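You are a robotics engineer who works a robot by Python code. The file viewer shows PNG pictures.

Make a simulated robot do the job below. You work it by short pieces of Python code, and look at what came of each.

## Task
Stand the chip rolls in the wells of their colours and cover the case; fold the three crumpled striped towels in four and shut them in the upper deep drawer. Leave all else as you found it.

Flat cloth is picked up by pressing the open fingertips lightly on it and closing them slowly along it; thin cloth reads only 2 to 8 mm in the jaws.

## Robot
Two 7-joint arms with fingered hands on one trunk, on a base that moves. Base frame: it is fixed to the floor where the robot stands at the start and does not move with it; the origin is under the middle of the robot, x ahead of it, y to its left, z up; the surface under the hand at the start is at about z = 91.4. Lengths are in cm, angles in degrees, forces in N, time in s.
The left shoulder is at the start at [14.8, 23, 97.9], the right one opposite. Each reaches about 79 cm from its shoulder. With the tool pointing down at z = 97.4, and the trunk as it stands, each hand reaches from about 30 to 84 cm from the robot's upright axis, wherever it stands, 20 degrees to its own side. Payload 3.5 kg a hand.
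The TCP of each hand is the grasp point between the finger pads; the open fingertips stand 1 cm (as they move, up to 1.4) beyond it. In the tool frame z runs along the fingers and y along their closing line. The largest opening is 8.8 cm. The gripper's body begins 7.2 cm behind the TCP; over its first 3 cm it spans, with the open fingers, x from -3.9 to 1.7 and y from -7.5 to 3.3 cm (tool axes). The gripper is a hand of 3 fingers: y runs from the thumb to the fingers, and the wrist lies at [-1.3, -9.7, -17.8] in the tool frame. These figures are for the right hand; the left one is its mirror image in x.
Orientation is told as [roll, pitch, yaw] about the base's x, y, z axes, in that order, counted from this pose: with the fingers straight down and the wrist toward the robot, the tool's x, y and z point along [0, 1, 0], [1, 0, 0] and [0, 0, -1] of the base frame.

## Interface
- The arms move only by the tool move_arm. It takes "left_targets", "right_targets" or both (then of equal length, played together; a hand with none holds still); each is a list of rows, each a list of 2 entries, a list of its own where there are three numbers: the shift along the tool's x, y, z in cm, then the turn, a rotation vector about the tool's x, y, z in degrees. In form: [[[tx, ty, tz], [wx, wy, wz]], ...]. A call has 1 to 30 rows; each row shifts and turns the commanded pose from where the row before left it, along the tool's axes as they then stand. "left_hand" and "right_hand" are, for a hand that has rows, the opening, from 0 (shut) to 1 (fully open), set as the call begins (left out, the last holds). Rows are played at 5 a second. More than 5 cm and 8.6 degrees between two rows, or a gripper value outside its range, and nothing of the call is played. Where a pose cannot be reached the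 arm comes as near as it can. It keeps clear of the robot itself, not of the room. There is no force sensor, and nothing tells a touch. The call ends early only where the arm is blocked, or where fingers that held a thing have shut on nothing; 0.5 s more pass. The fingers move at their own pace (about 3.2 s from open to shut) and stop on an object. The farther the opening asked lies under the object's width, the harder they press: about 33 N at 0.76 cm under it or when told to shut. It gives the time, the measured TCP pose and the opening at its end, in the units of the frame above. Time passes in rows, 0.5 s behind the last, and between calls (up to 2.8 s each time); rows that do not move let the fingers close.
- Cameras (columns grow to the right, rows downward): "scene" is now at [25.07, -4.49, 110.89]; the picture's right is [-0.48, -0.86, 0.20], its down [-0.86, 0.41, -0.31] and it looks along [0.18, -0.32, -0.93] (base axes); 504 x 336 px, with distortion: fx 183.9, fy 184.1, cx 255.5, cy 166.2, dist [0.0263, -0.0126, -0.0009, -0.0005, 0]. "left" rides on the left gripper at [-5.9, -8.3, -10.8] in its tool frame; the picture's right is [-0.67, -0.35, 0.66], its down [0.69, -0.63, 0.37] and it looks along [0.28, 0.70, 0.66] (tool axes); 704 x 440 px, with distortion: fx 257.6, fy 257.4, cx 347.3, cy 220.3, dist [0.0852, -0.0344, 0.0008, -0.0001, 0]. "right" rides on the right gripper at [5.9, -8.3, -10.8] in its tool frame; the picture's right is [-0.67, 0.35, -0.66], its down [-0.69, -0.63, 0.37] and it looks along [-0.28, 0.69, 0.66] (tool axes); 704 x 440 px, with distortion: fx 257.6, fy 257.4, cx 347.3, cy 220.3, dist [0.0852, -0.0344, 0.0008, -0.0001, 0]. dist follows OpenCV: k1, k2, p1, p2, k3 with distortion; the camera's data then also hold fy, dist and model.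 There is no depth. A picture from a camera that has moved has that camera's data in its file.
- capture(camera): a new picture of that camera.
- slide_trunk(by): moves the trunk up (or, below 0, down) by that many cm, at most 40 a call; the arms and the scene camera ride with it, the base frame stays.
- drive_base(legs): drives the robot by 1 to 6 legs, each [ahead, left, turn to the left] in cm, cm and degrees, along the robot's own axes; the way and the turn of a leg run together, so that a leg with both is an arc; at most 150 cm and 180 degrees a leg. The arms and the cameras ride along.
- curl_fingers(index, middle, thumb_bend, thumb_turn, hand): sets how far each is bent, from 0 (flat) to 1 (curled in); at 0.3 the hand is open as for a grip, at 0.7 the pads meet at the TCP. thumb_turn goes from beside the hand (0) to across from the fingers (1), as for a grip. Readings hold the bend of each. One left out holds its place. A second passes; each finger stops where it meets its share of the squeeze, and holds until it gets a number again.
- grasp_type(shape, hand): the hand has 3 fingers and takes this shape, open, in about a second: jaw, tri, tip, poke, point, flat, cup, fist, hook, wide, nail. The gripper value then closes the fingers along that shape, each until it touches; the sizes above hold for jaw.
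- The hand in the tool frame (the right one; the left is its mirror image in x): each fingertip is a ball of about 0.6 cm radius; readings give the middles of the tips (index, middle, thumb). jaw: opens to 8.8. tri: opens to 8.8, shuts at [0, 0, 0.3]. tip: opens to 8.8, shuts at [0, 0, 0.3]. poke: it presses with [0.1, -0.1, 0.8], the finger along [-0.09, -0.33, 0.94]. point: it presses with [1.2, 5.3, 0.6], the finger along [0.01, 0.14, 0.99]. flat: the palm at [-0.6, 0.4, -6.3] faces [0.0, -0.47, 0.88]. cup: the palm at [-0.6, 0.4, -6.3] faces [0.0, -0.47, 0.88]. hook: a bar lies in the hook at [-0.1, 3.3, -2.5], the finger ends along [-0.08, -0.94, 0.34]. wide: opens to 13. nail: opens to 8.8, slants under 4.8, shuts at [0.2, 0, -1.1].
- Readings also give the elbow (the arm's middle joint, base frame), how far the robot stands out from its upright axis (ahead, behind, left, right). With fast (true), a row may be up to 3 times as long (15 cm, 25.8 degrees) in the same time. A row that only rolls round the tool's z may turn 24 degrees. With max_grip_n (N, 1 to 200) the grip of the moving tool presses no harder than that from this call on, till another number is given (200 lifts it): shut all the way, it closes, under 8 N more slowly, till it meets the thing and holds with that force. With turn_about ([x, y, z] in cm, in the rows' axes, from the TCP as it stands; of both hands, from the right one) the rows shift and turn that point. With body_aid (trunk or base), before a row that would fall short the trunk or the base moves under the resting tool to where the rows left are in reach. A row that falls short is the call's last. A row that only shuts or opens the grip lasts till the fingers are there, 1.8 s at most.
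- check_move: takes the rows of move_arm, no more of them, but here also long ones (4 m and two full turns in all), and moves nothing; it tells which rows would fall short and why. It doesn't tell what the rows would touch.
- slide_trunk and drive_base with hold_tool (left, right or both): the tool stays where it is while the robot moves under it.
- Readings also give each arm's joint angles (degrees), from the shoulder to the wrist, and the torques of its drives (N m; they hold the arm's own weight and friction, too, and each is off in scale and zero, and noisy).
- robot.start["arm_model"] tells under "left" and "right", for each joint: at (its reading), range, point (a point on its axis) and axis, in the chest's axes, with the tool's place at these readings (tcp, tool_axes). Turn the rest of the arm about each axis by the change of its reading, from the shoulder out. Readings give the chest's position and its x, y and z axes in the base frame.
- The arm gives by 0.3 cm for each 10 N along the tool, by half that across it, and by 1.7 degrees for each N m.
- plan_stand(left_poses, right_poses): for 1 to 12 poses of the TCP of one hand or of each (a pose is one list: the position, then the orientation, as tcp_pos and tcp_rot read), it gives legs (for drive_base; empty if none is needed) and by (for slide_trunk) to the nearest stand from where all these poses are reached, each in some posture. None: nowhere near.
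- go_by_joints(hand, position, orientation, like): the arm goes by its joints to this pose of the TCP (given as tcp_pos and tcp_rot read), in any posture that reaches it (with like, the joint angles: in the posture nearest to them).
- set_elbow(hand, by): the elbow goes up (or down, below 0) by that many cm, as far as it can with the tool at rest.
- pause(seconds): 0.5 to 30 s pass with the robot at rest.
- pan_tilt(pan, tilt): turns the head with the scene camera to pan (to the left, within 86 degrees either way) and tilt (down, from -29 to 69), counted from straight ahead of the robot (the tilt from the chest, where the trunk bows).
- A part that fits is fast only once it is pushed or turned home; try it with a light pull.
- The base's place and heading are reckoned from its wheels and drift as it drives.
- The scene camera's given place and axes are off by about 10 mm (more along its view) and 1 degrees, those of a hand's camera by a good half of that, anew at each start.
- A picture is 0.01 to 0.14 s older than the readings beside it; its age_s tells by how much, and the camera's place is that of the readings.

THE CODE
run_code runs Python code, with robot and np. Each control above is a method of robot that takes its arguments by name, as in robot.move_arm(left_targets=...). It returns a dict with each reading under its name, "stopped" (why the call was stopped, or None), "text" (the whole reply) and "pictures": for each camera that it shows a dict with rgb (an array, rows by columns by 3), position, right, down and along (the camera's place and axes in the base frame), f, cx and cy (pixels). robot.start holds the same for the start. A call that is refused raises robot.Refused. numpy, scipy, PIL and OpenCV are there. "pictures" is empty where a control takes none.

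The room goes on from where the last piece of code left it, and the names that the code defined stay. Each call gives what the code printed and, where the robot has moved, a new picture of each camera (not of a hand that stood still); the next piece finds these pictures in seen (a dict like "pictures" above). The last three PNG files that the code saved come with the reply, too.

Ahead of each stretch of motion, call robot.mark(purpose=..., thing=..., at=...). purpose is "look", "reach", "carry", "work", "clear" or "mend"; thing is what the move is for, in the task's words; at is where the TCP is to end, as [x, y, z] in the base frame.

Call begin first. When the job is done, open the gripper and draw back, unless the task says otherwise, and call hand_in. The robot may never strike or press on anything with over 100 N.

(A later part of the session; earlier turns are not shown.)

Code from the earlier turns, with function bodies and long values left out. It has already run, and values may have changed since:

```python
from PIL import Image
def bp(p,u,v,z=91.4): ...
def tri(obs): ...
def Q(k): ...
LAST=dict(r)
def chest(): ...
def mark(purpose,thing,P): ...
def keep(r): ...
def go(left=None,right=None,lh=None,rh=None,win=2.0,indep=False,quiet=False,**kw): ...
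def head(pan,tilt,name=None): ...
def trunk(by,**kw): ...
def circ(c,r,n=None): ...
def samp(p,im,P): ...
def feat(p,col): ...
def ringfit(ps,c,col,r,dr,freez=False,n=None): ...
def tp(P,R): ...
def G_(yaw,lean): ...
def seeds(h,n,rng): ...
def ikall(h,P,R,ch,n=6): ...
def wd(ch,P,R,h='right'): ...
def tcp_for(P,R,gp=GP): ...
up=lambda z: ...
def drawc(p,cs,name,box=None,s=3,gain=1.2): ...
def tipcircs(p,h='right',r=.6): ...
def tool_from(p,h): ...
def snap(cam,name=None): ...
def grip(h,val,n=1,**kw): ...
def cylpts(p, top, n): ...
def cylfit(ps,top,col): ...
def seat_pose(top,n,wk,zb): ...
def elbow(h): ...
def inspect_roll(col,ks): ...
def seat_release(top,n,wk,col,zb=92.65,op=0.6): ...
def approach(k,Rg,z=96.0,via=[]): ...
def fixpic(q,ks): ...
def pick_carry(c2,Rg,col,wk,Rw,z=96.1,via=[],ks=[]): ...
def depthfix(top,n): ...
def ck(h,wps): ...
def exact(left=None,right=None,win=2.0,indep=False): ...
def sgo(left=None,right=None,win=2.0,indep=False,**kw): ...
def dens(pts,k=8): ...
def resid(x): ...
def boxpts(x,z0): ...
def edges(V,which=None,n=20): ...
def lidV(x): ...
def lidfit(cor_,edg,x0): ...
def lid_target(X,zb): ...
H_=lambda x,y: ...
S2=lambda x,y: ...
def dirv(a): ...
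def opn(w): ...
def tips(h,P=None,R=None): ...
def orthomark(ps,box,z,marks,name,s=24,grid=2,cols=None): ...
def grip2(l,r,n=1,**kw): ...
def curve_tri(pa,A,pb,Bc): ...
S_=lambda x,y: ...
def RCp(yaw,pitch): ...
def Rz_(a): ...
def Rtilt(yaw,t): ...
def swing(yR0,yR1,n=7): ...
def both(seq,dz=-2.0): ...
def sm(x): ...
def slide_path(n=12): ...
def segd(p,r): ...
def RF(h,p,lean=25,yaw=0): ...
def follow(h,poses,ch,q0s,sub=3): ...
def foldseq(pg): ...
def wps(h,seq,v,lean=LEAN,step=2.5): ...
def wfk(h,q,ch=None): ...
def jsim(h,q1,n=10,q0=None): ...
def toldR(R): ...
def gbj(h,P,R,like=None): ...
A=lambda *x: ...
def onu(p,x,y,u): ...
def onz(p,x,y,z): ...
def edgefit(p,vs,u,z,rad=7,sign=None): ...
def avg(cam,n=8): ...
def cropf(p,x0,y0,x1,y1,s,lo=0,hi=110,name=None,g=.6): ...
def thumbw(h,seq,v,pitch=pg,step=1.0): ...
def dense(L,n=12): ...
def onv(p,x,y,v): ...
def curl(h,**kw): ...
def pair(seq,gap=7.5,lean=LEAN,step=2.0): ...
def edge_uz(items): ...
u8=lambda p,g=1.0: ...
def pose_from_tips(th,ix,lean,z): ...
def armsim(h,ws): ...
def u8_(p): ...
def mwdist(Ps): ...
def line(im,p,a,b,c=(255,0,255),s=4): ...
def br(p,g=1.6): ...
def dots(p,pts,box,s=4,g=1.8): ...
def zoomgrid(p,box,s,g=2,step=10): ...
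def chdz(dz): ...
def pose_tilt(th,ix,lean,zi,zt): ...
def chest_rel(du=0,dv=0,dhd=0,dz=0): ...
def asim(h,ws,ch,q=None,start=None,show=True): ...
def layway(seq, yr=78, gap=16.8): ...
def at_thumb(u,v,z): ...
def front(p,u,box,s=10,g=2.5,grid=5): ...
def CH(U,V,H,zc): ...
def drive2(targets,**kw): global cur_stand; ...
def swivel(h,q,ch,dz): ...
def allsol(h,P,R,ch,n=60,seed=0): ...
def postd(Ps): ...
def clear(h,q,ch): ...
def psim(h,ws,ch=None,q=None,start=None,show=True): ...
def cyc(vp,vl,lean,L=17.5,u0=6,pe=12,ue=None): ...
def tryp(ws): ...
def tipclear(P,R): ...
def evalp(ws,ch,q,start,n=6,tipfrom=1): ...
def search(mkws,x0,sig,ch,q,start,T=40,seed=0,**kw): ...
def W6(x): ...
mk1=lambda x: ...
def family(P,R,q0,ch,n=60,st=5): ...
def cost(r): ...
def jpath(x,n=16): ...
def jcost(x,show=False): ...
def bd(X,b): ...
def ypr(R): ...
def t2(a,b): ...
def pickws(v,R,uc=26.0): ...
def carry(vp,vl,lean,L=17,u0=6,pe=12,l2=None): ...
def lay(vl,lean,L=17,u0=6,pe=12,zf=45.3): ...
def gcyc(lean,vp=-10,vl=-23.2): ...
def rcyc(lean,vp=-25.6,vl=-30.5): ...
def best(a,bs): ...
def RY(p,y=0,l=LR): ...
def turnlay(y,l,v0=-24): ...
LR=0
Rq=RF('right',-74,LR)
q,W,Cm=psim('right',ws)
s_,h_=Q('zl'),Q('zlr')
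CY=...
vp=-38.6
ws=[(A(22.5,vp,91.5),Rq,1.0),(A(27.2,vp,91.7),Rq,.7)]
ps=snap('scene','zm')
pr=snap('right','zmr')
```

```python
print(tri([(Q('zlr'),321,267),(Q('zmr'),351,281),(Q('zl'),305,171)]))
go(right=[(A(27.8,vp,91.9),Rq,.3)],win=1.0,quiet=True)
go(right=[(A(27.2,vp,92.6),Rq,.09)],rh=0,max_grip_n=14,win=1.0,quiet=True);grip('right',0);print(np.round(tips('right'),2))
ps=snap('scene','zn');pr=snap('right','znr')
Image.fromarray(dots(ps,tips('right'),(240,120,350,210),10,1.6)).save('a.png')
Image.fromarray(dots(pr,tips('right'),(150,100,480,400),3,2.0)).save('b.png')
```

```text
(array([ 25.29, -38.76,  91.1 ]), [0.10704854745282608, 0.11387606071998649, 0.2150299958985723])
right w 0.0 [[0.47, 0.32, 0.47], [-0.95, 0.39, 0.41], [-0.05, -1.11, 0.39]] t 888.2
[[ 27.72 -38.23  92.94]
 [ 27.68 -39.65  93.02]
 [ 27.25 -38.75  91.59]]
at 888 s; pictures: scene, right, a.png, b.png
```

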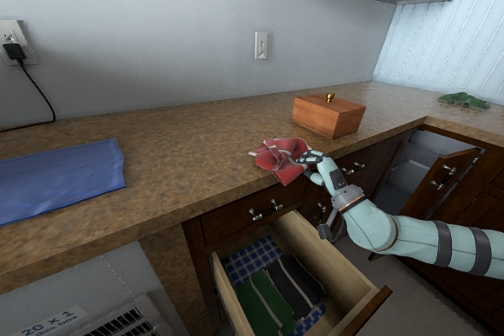

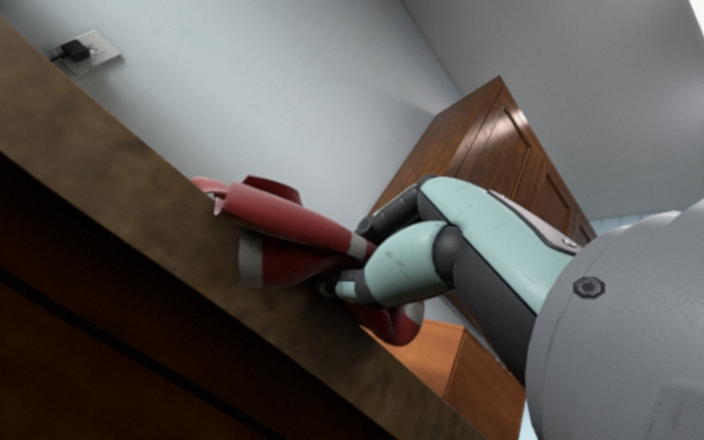

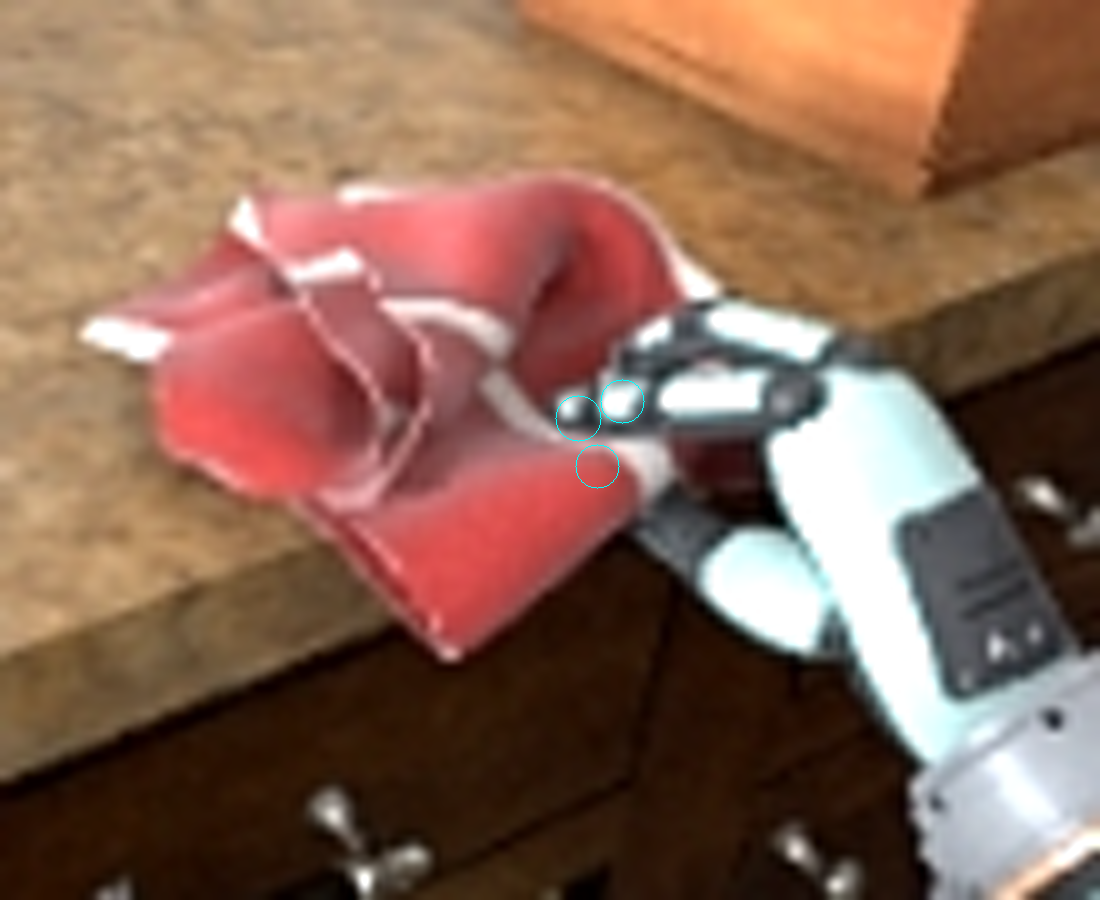

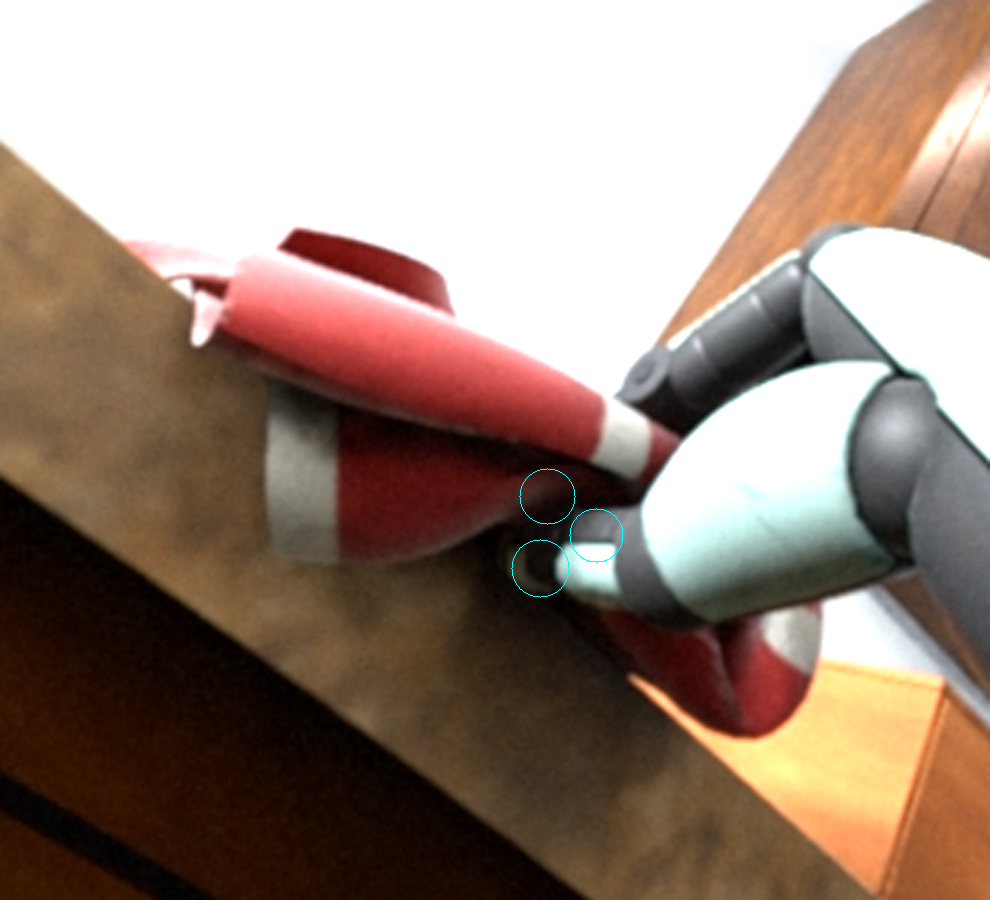

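```python
mark('carry','red striped towel',A(26,-32,49.5))
ws=[(A(27.1,vp,95),RF('right',-68,LR),.8),(A(27,vp,100),RF('right',-55,LR),.9),(A(25.5,vp,105.5),RF('right',-43,LR),.9),(A(21,-37.5,109),RF('right',-30,LR),.9),(A(16.5,-35.5,104),RF('right',-18,LR),1.2)]
q,W,Cm=psim('right',ws)
if W<.1 and Cm>2:
    sgo(right=ws,win=1.8)
    print(np.round(elbow('right'),1),LAST['right_fingertips'])
    ps=snap('scene','zo');pr=snap('right','zor')
    Image.fromarray(zoomgrid(avg('scene',4),(280,70,420,220),7,1.6,10)).save('a.png')
    Image.fromarray(zoomgrid(pr,(120,140,480,440),3,2.0,20)).save('b.png')
```

```text
[ 27.1 -38.6  95. ] [ 80  83 -68 118 -34 -47 144] el [-19. -51.  99.] 0.02 [(6.3, 'back', 'slab'), (10.8, 'back', 'cab')]
[ 27.  -38.6 100. ] [102  90 -77 119   1 -33 117] el [-20. -50. 105.] 0.01 [(8.0, 'back', 'slab'), (11.5, 'collar', 'slab')]
[ 25.5 -38.6 105.5] [134  92 -98 115  52 -29  77] el [-21. -49. 111.] 0.01 [(12.2, 'up', 'post'), (17.1, 'fore', 'post')]
[ 21.  -37.5 109. ] [ 151   94 -103  113   98  -45   50] el [-23. -48. 114.] 0.01 [(11.2, 'up', 'post'), (14.6, 'fore', 'post')]
[ 16.5 -35.5 104. ] [ 153   96 -105  121  106  -57   53] el [-24. -48. 113.] 0.01 [(10.3, 'up', 'post'), (13.6, 'fore', 'post')]
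right P [ 16.49 -35.56 104.15] rpy [  0.2  -18.    -0.18] w 0.0 cmd-meas [ 0.01  0.06 -0.15] q [148  97 -99 121 107 -59  54]
[-24.3 -48.1 112.9] [[0.47, 0.32, 0.47], [-0.97, 0.38, 0.46], [-0.07, -1.13, 0.44]]
at 895 s; pictures: scene, right, a.png, b.png
```

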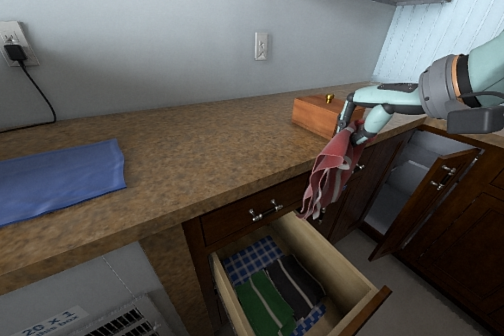

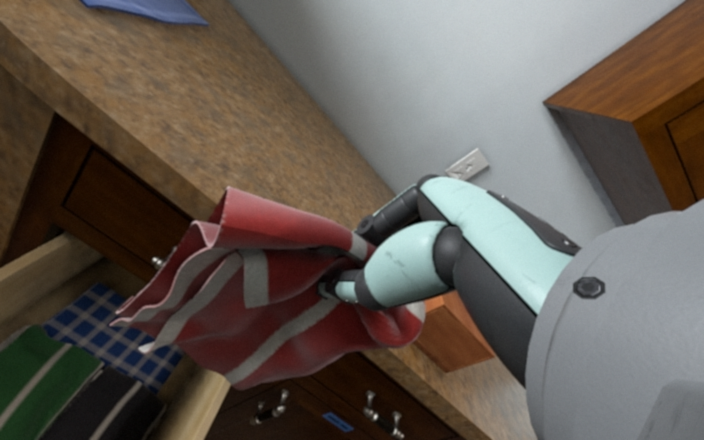

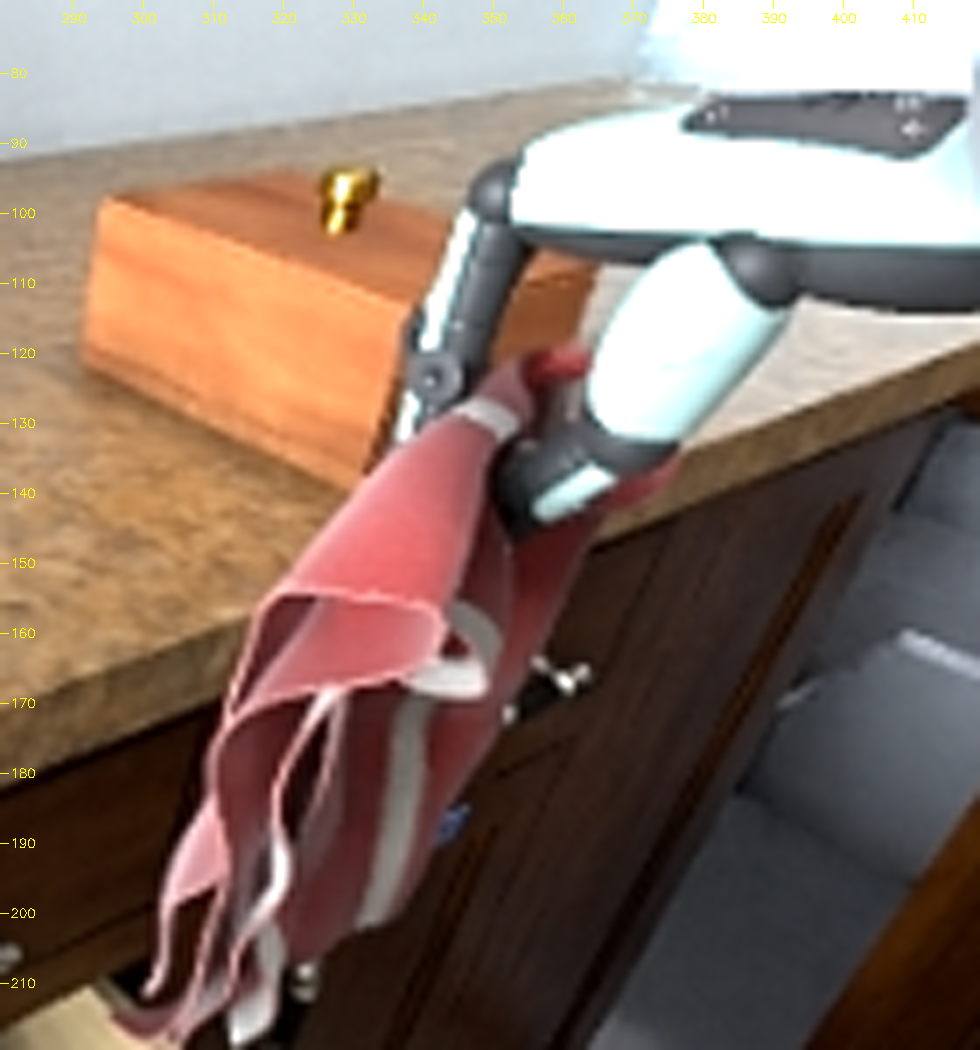

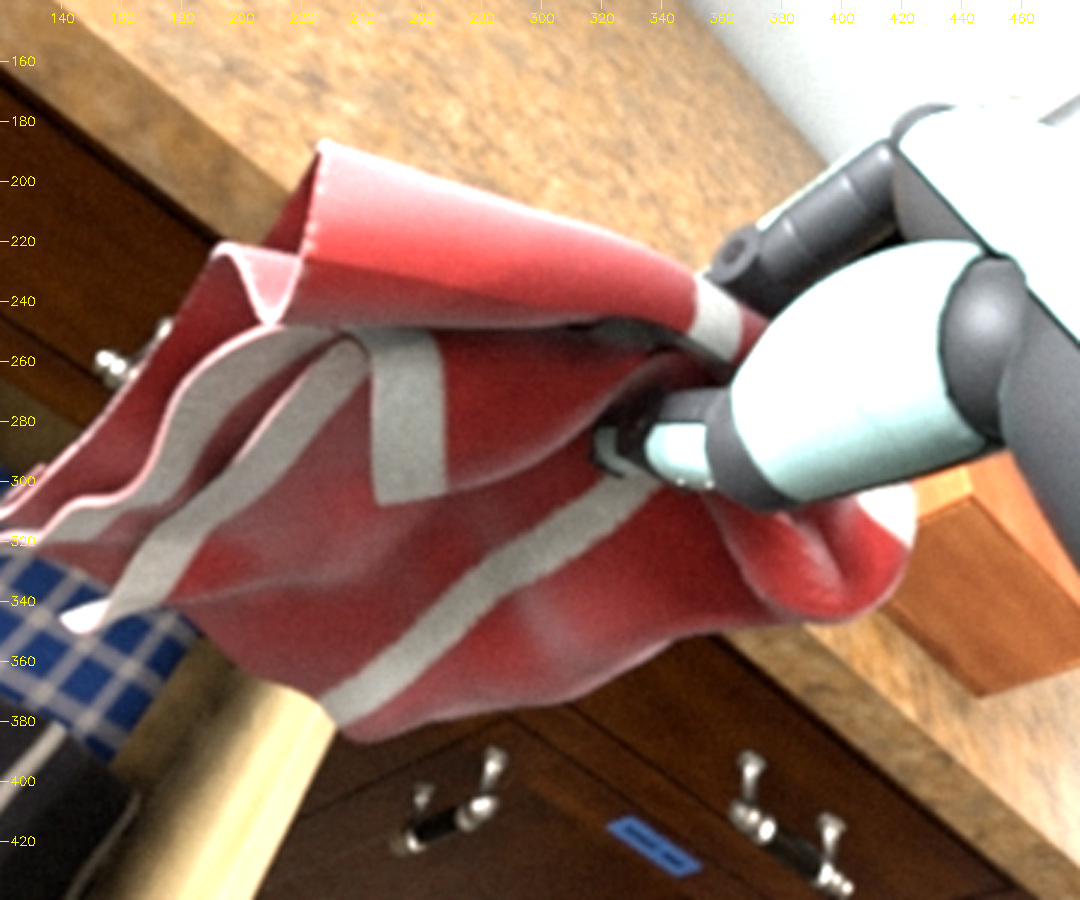

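```python
s_,h_=Q('zo'),Q('zor');print('stripe end',t2((333,201),(231,376)),'c4',t2((314,218),(143,346)),'c2',t2((296,215),(110,323)))
ws=[(A(13.5,-33,87),RF('right',-3,LR),1.8),(A(13,-33,71),RF('right',12,LR),1.8)]
q,W,Cm=psim('right',ws)
if W<.1 and Cm>2:
    sgo(right=ws,win=2.5)
    ps=head(-15,42,'zp');pr=snap('right','zpr')
    print(np.round(elbow('right'),1),LAST['right_fingertips'])
    Image.fromarray(zoomgrid(avg('scene',5),(215,110,335,230),8,2.0,10)).save('a.png')
    Image.fromarray(zoomgrid(pr,(120,140,480,440),3,2.2,20)).save('b.png')
```

```text
stripe end (array([ 15.47, -37.61,  90.31]), 0.13) c4 (array([ 14.48, -31.04,  89.91]), 0.08) c2 (array([ 15.66, -28.32,  90.  ]), 0.87)
[ 13.5 -33.   87. ] [ 134   92 -109  133   87  -54   68] el [-21. -49. 111.] 0.0 [(10.4, 'up', 'post'), (13.8, 'fore', 'post')]
[ 13. -33.  71.] [ 116   75 -115  122   74  -47   74] el [-12. -48. 106.] 0.0 [(9.9, 'back', 'hndl'), (13.1, 'back', 'rwall')]
right P [ 12.97 -33.04  71.15] rpy [ 0.   12.3  -0.18] w 0.0 cmd-meas [ 0.03  0.04 -0.15] q [ 117   75 -115  123   75  -49   74]
[-12.2 -48.8 106.5] [[0.57, 0.2, 0.35], [-0.97, 0.38, 0.46], [-0.07, -1.13, 0.44]]
at 901 s; pictures: scene, right, a.png, b.png
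```

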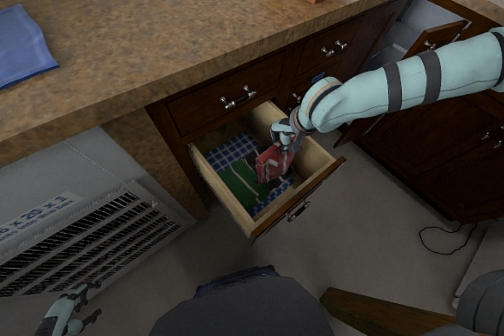

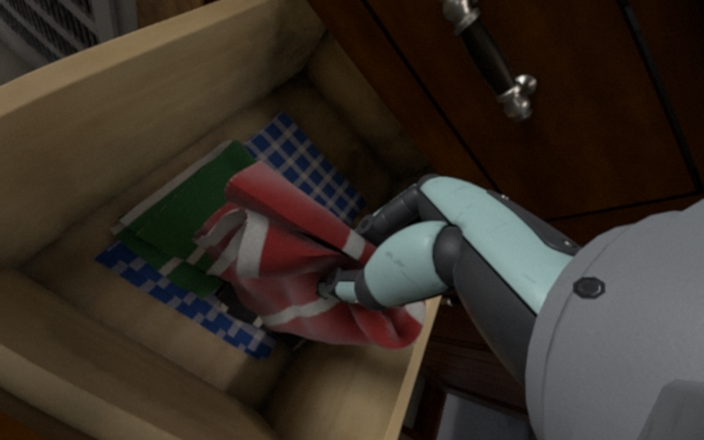

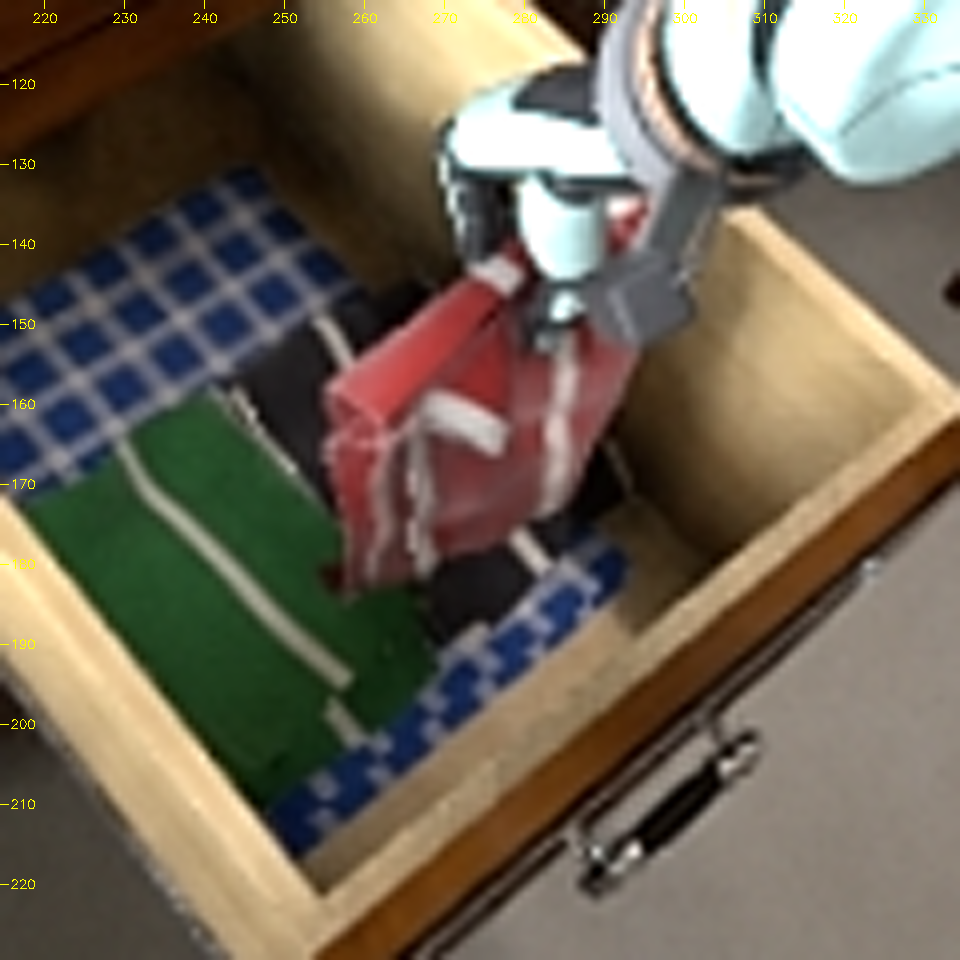

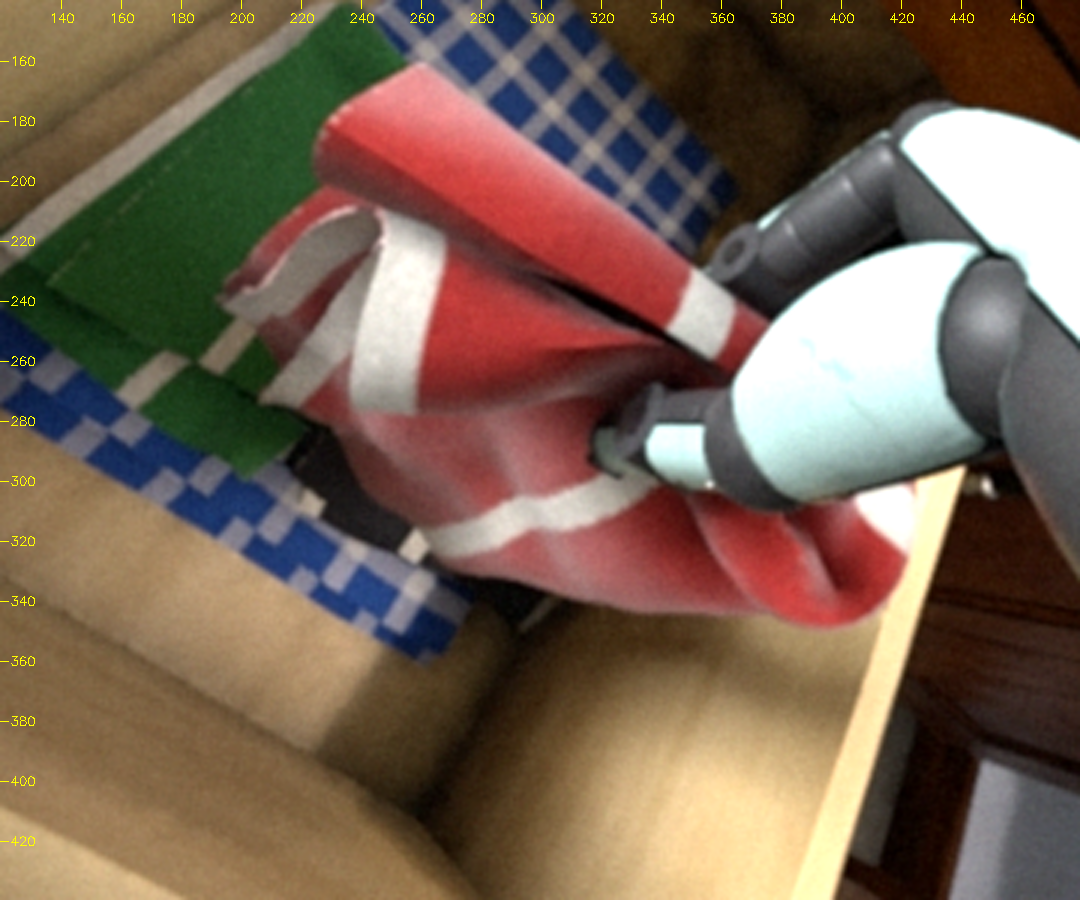

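```python
ws=[(A(13,-32.5,68),RY(14,-38,0),1.0)]
q,W,Cm=psim('right',ws)
if W<.1 and Cm>2:
    sgo(right=ws,win=1.5)
    ps=snap('scene','zq');pr=snap('right','zqr')
    Image.fromarray(zoomgrid(avg('scene',5),(230,120,320,210),11,2.2,10)).save('a.png')
    Image.fromarray(zoomgrid(pr,(120,140,480,440),3,2.2,20)).save('b.png')
```

```text
[ 13.  -32.5  68. ] [ 113   66 -115  121   75  -68  125] el [ -8. -47. 105.] 0.0 [(9.9, 'back', 'hndl'), (12.8, 'back', 'rwall')]
right P [ 13.05 -32.52  68.15] rpy [ -0.3   14.1  -38.18] w 0.0 cmd-meas [-0.05  0.02 -0.15] q [ 114   66 -115  122   75  -69  126]
at 903 s; pictures: scene, right, a.png, b.png
```

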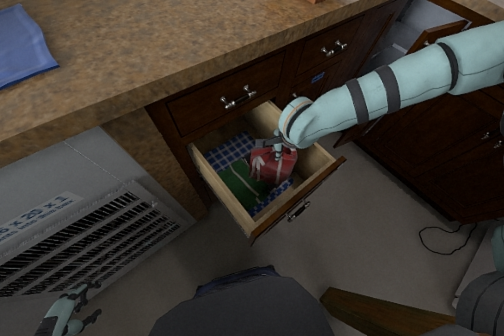

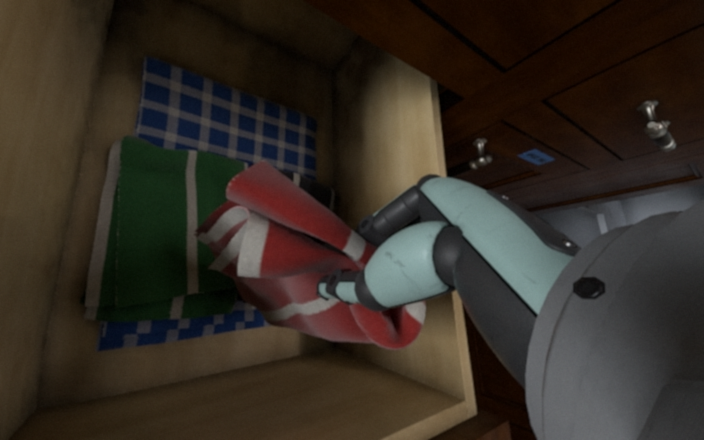

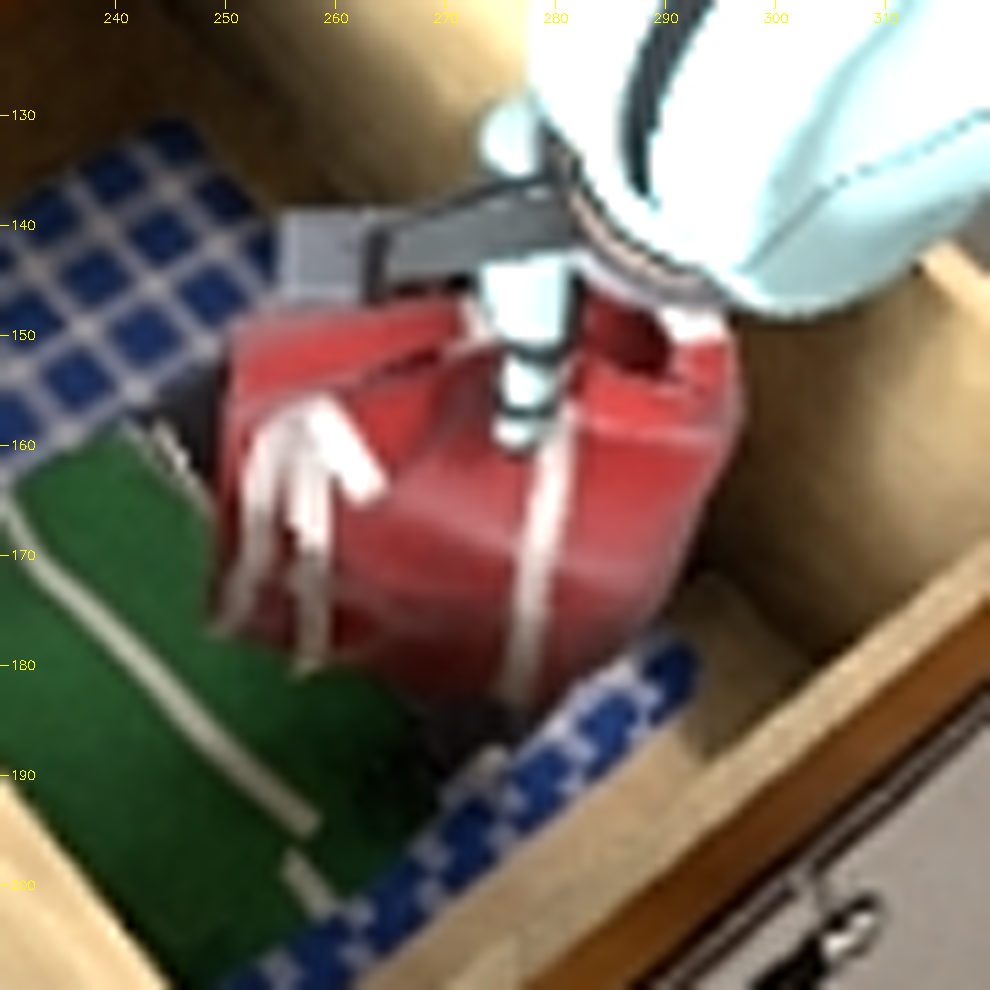

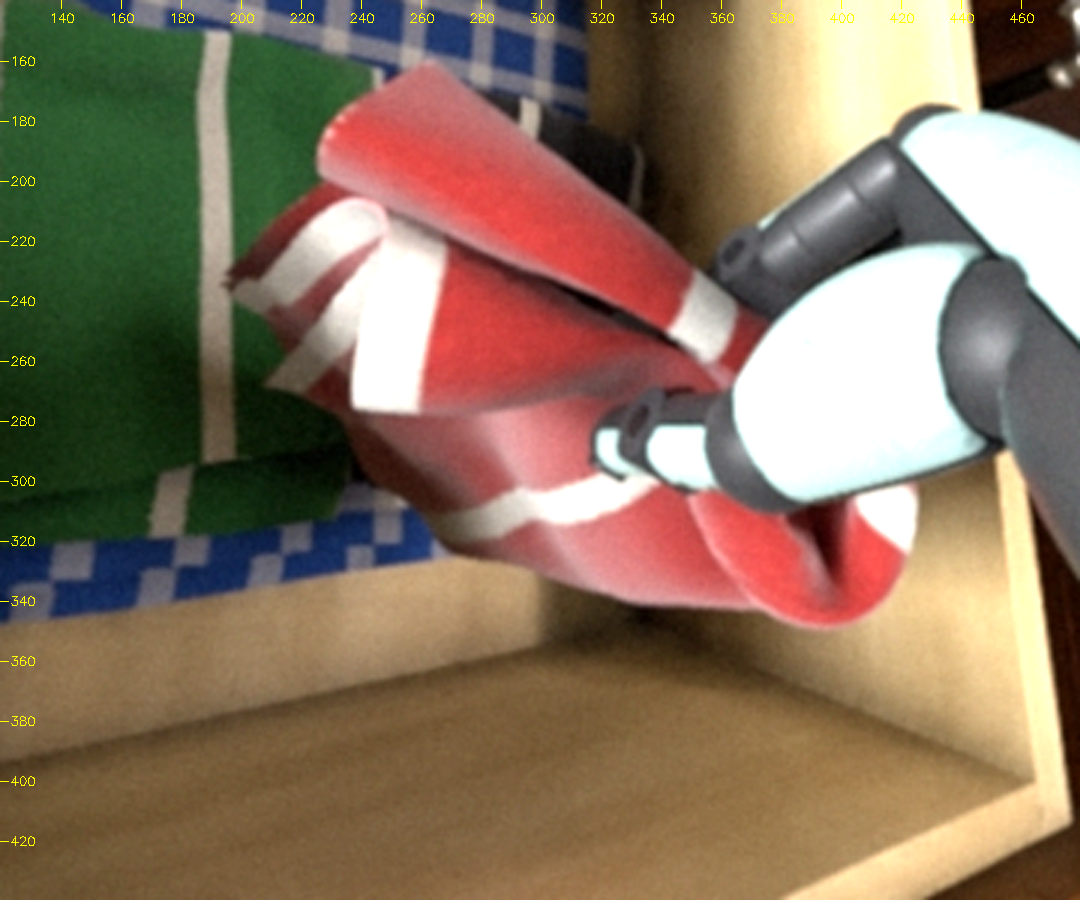

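```python
s_=Q('zq');print([np.round(bp(s_,*xy,54),1).tolist() for xy in((276,184),(288,176),(257.5,180),(249,177))])
vl=-32.3
LY=[(A(13.3,vl,62.2),RY(17,-22,0),1.2),(A(21,vl,58.2),RY(20,-12,0),1.0),(A(27,vl,49.6),RY(17,0,0),.9)]
q,W,Cm=psim('right',LY+[(A(28.8,vl,50.4),RY(13,0,0))])
if W<.1 and Cm>1.8:
    sgo(right=LY[:2],win=1.5,quiet=True);snap('right','zr0');snap('scene','zr0s')
    Image.fromarray(zoomgrid(Q('zr0'),(80,120,480,440),3,2.6,20)).save('b.png')
    Image.fromarray(zoomgrid(avg('scene',4),(215,120,315,220),10,2.3,10)).save('a.png')
```

```text
[[9.2, -32.1, 54.0], [8.8, -37.7, 54.0], [14.3, -27.9, 54.0], [17.0, -26.2, 54.0]]
[ 13.3 -32.3  62.2] [ 106   62 -115  113   67  -55  106] el [ -7. -47. 101.] 0.02 [(8.0, 'collar', 'frontin'), (8.2, 'collar', 'front')]
[ 21.  -32.3  58.2] [ 103   48 -114   87   84  -44   74] el [ -1. -43.  97.] 0.0 [(4.8, 'back', 'cab'), (5.4, 'collar', 'hndl')]
[ 27.  -32.3  49.6] [  89   31 -107   53   97  -35   34] el [  1. -37.  88.] 0.02 [(2.7, 'collar', 'cab'), (3.6, 'wr', 'cab')]
[ 28.8 -32.3  50.4] [  89   31 -107   52   94  -31   35] el [  1. -37.  88.] 0.0 [(1.6, 'collar', 'cab'), (3.1, 'wr', 'cab')]
at 903 s; pictures: none, as the robot has not moved
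```

```python
LY=[(A(13.8,vl,62.2),RY(17,-20,0),1.2),(A(21.3,vl,58.2),RY(20,-10,0),1.0),(A(26.8,vl,49.6),RY(17,0,0),.9)]
q,W,Cm=psim('right',LY+[(A(28.5,vl,50.1),RY(10,0,0))])
if W<.1 and Cm>1.8:
    sgo(right=LY[:2],win=1.5,quiet=True);snap('right','zr0');snap('scene','zr0s')
    Image.fromarray(zoomgrid(Q('zr0'),(80,120,480,440),3,2.6,20)).save('b.png')
    Image.fromarray(zoomgrid(avg('scene',4),(215,120,315,220),10,2.3,10)).save('a.png')
```

```text
[ 13.8 -32.3  62.2] [ 106   62 -115  112   68  -54  102] el [ -6. -47. 101.] 0.02 [(8.4, 'collar', 'frontin'), (8.5, 'back', 'rwall')]
[ 21.3 -32.3  58.2] [ 103   47 -114   86   85  -43   70] el [ -1. -43.  97.] 0.0 [(4.5, 'back', 'cab'), (5.1, 'wr', 'hndl')]
[ 26.8 -32.3  49.6] [  89   31 -107   54   97  -35   35] el [  1. -37.  88.] 0.01 [(2.8, 'collar', 'cab'), (3.8, 'wr', 'cab')]
[ 28.5 -32.3  50.1] [  90   32 -109   56   85  -26   43] el [  1. -38.  88.] 0.03 [(2.8, 'collar', 'cab'), (3.8, 'wr', 'cab')]
at 907 s; pictures: scene, right, b.png, a.png
```

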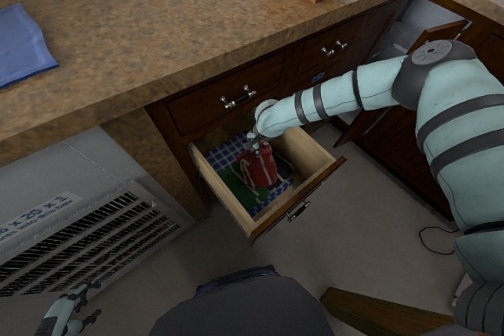

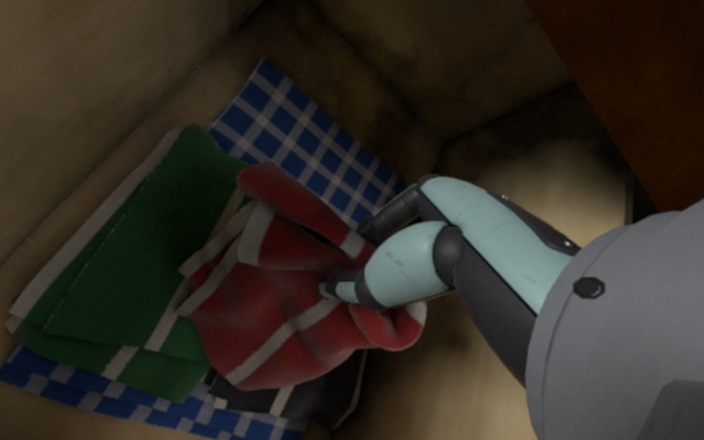

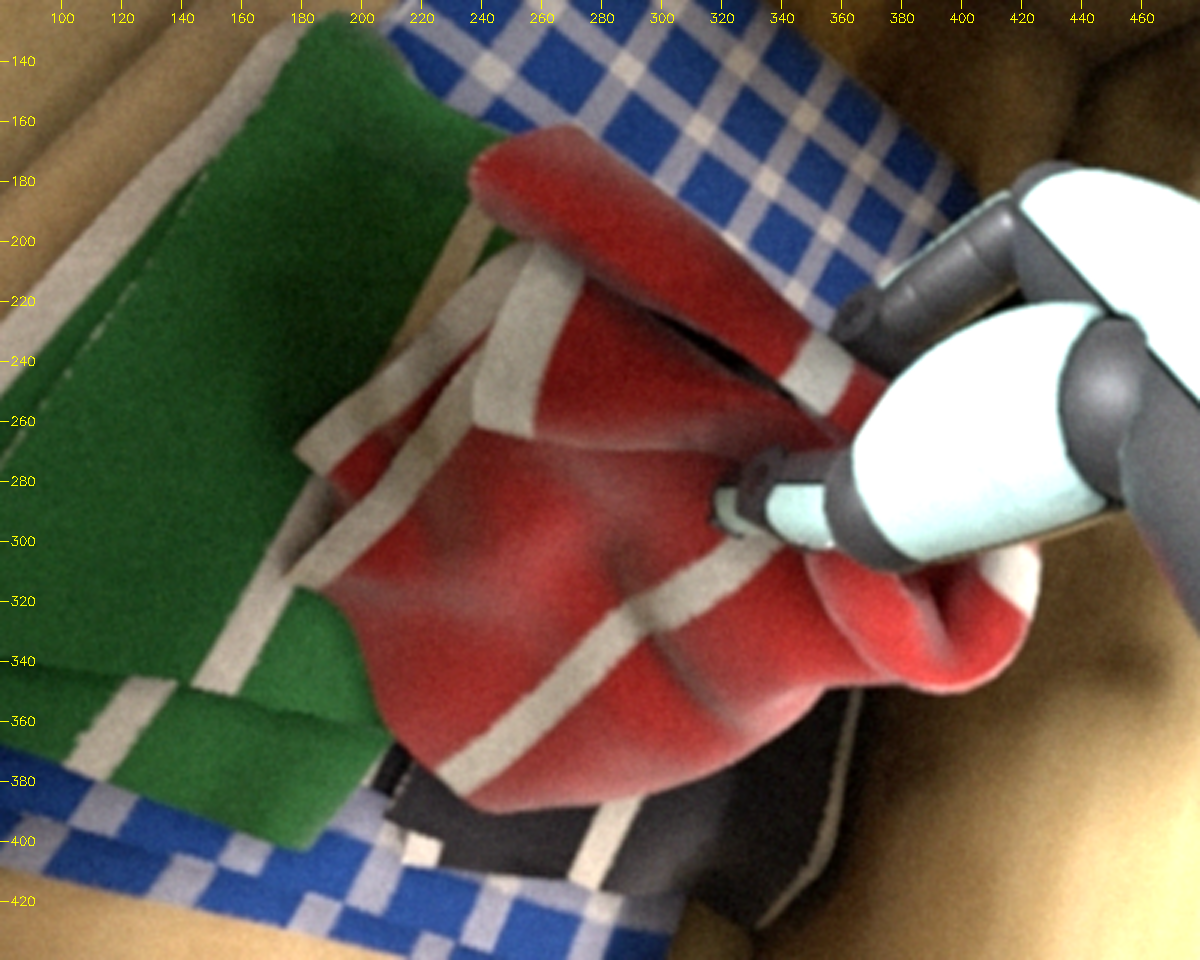

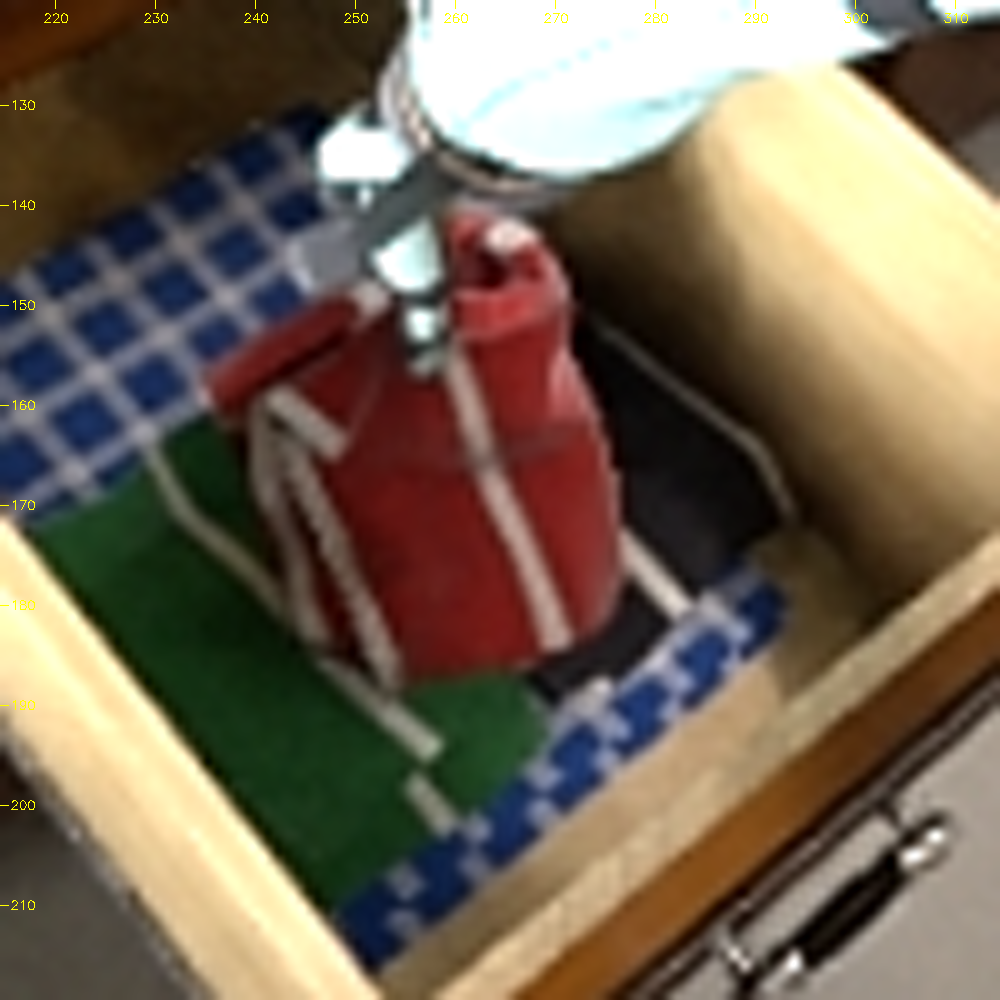

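```python
LY=[(A(24.3,-29.5,54.5),RY(19,-2,0),.8),(A(26.9,-29.0,49.7),RY(17,2,0),.8)]
q,W,Cm=psim('right',LY+[(A(28.5,-29,50.1),RY(10,2,0))])
if W<.1 and Cm>1.8:
    sgo(right=LY,win=1.5);snap('right','zs0');snap('scene','zs0s')
    Image.fromarray(zoomgrid(Q('zs0'),(80,120,480,440),3,2.8,20)).save('b.png')
    Image.fromarray(zoomgrid(avg('scene',4),(215,120,315,220),10,2.4,10)).save('a.png')
```

```text
[ 24.3 -29.5  54.5] [  98   38 -112   74   88  -40   58] el [  1. -40.  93.] 0.03 [(3.2, 'wr', 'hndl'), (3.7, 'back', 'cab')]
[ 26.9 -29.   49.7] [  91   29 -108   57   92  -35   41] el [  2. -36.  88.] 0.03 [(2.6, 'collar', 'cab'), (3.9, 'wr', 'cab')]
[ 28.5 -29.   50.1] [  91   30 -110   59   79  -28   51] el [  2. -37.  89.] 0.03 [(2.7, 'collar', 'cab'), (3.7, 'wr', 'cab')]
right P [ 26.98 -28.96  49.8 ] rpy [ 0.3  17.1   1.82] w 0.0 cmd-meas [-0.08 -0.04 -0.1 ] q [  91   30 -108   59   90  -36   44]
at 910 s; pictures: scene, right, b.png, a.png
```

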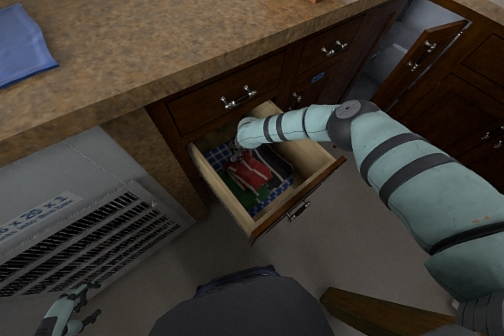

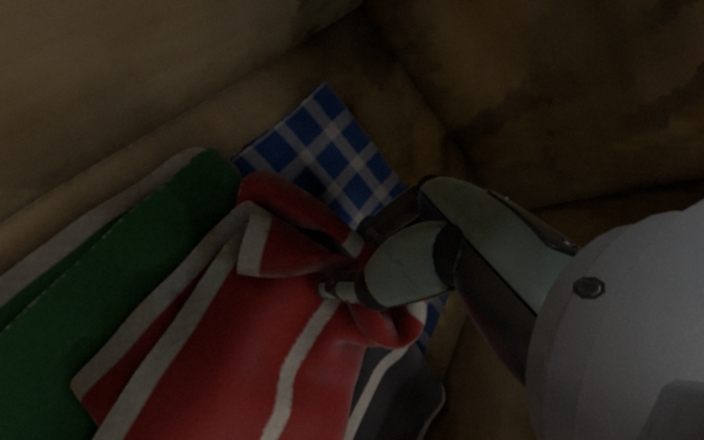

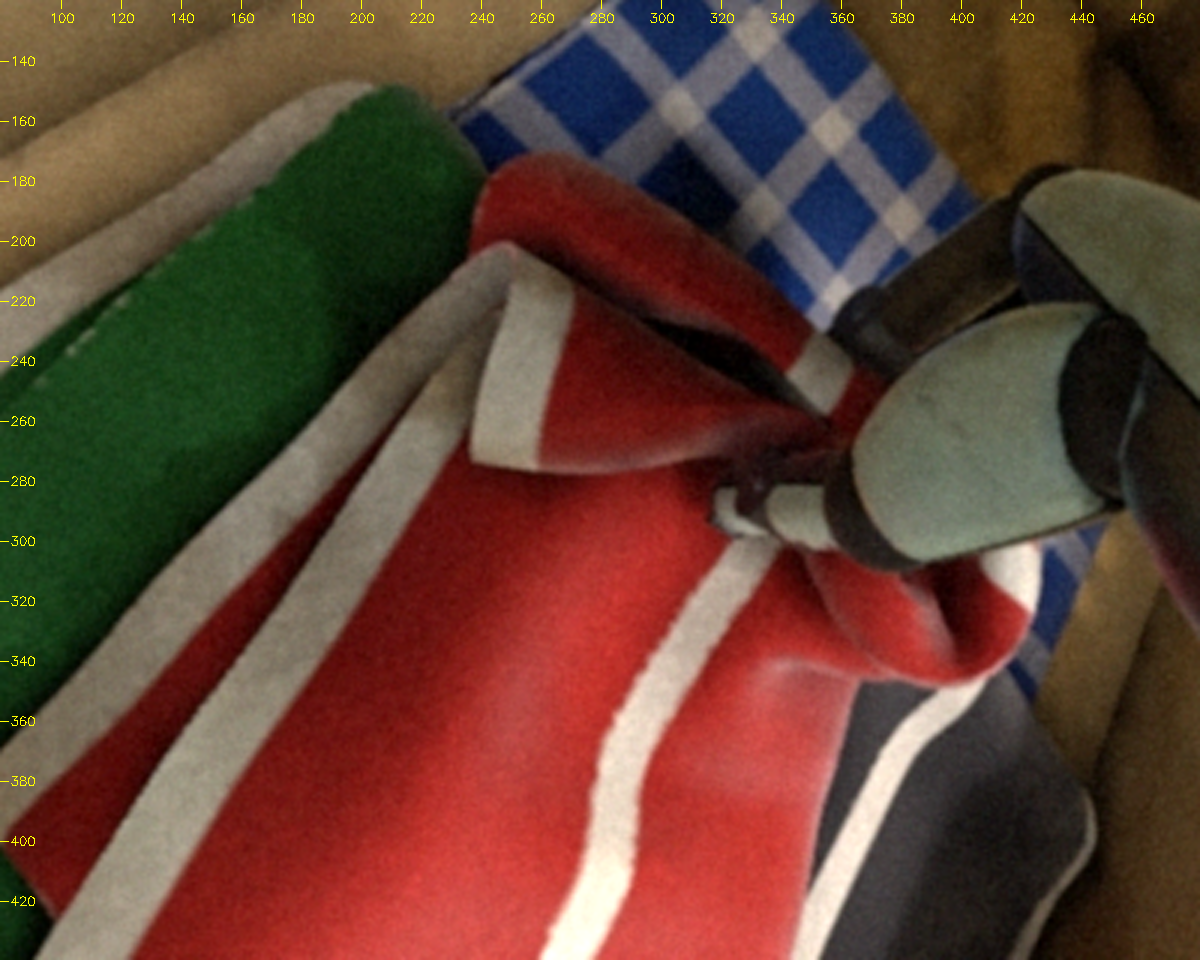

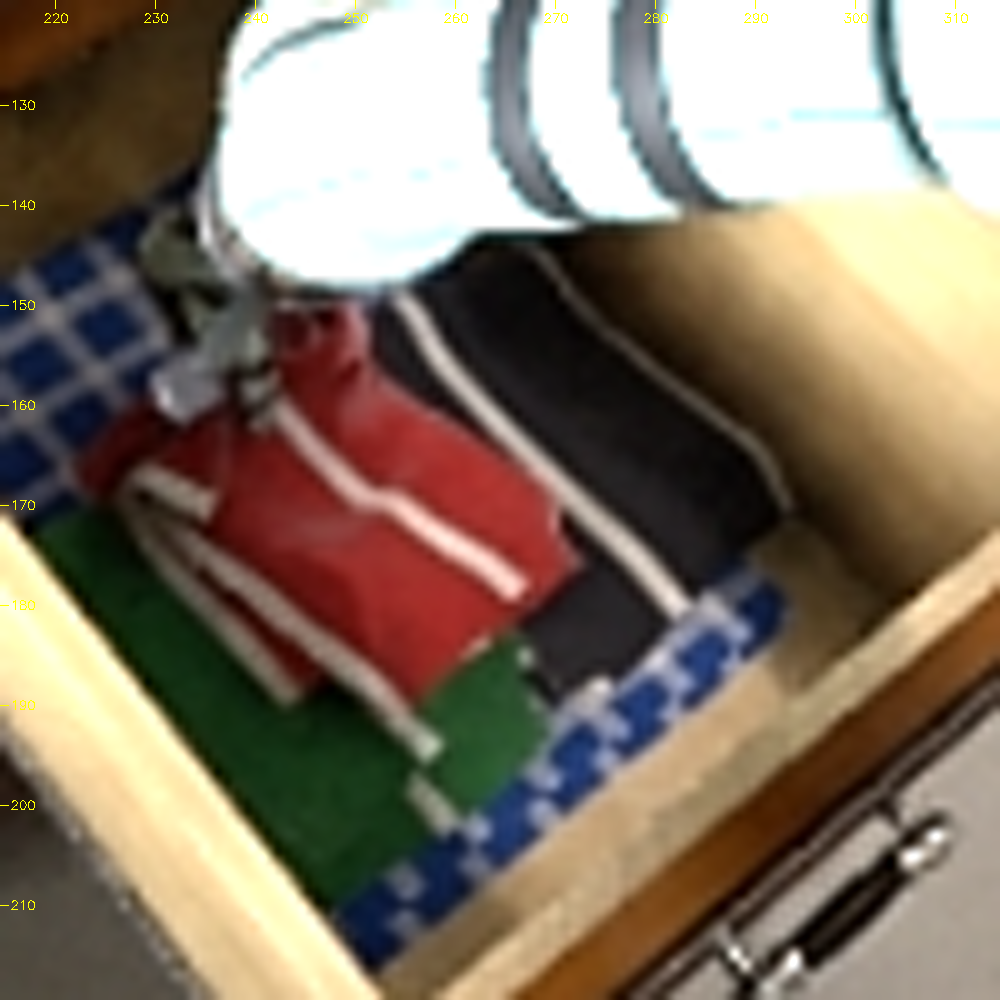

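```python
s_,h_=avg('scene',8),Q('zs0')
print('2nd corner',t2((242.5,189.5),(70,388)))
stripe=[(np.interp(y,[300,330,360,400,440],[331,306,288,284,271]),y) for y in range(300,441,3)]
for a in((245,163),(248,166),(251,168.5),(254,169.5),(257,171.5),(260,174)):best(a,stripe)
edge=[(np.interp(y,[348,380,440],[365,354,344]),y) for y in range(348,441,3)]
for a in((255,158),(259,161),(264,164),(268,168)):best(a,edge)
orthomark([br(s_,2.4),br(h_,2.8)],(8,34,-44,-16),48.3,[],'a',s=24,grid=2)
```

```text
2nd corner (array([ 16.49, -23.12,  47.65]), 0.09)
(245, 163) (0.01, (np.float64(323.5), 309), array([ 25.49, -31.15,  46.4 ]))
(248, 166) (0.02, (np.float64(311.0), 324), array([ 24.5 , -32.05,  44.2 ]))
(251, 168.5) (0.0, (np.float64(304.2), 333), array([ 24.  , -33.51,  40.97]))
(254, 169.5) (0.0, (np.float64(308.5), 327), array([ 25.4 , -36.98,  33.6 ]))
(257, 171.5) (0.0, (np.float64(306.0), 330), array([ 25.54, -39.57,  27.96]))
(260, 174) (0.0, (np.float64(285.6), 384), array([ 20.16, -35.78,  38.88]))
(255, 158) (0.01, (np.float64(362.9375), 354), array([ 25.11, -36.24,  45.86]))
(259, 161) (0.01, (np.float64(351.8333333333333), 393), array([ 22.63, -36.3 ,  46.71]))
(264, 164) (0.13, (np.float64(344.3333333333333), 438), array([ 20.34, -37.12,  46.85]))
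(268, 168) (0.85, (np.float64(344.3333333333333), 438), array([ 19.57, -39.4 ,  43.32]))
at 910 s; pictures: a.png
```

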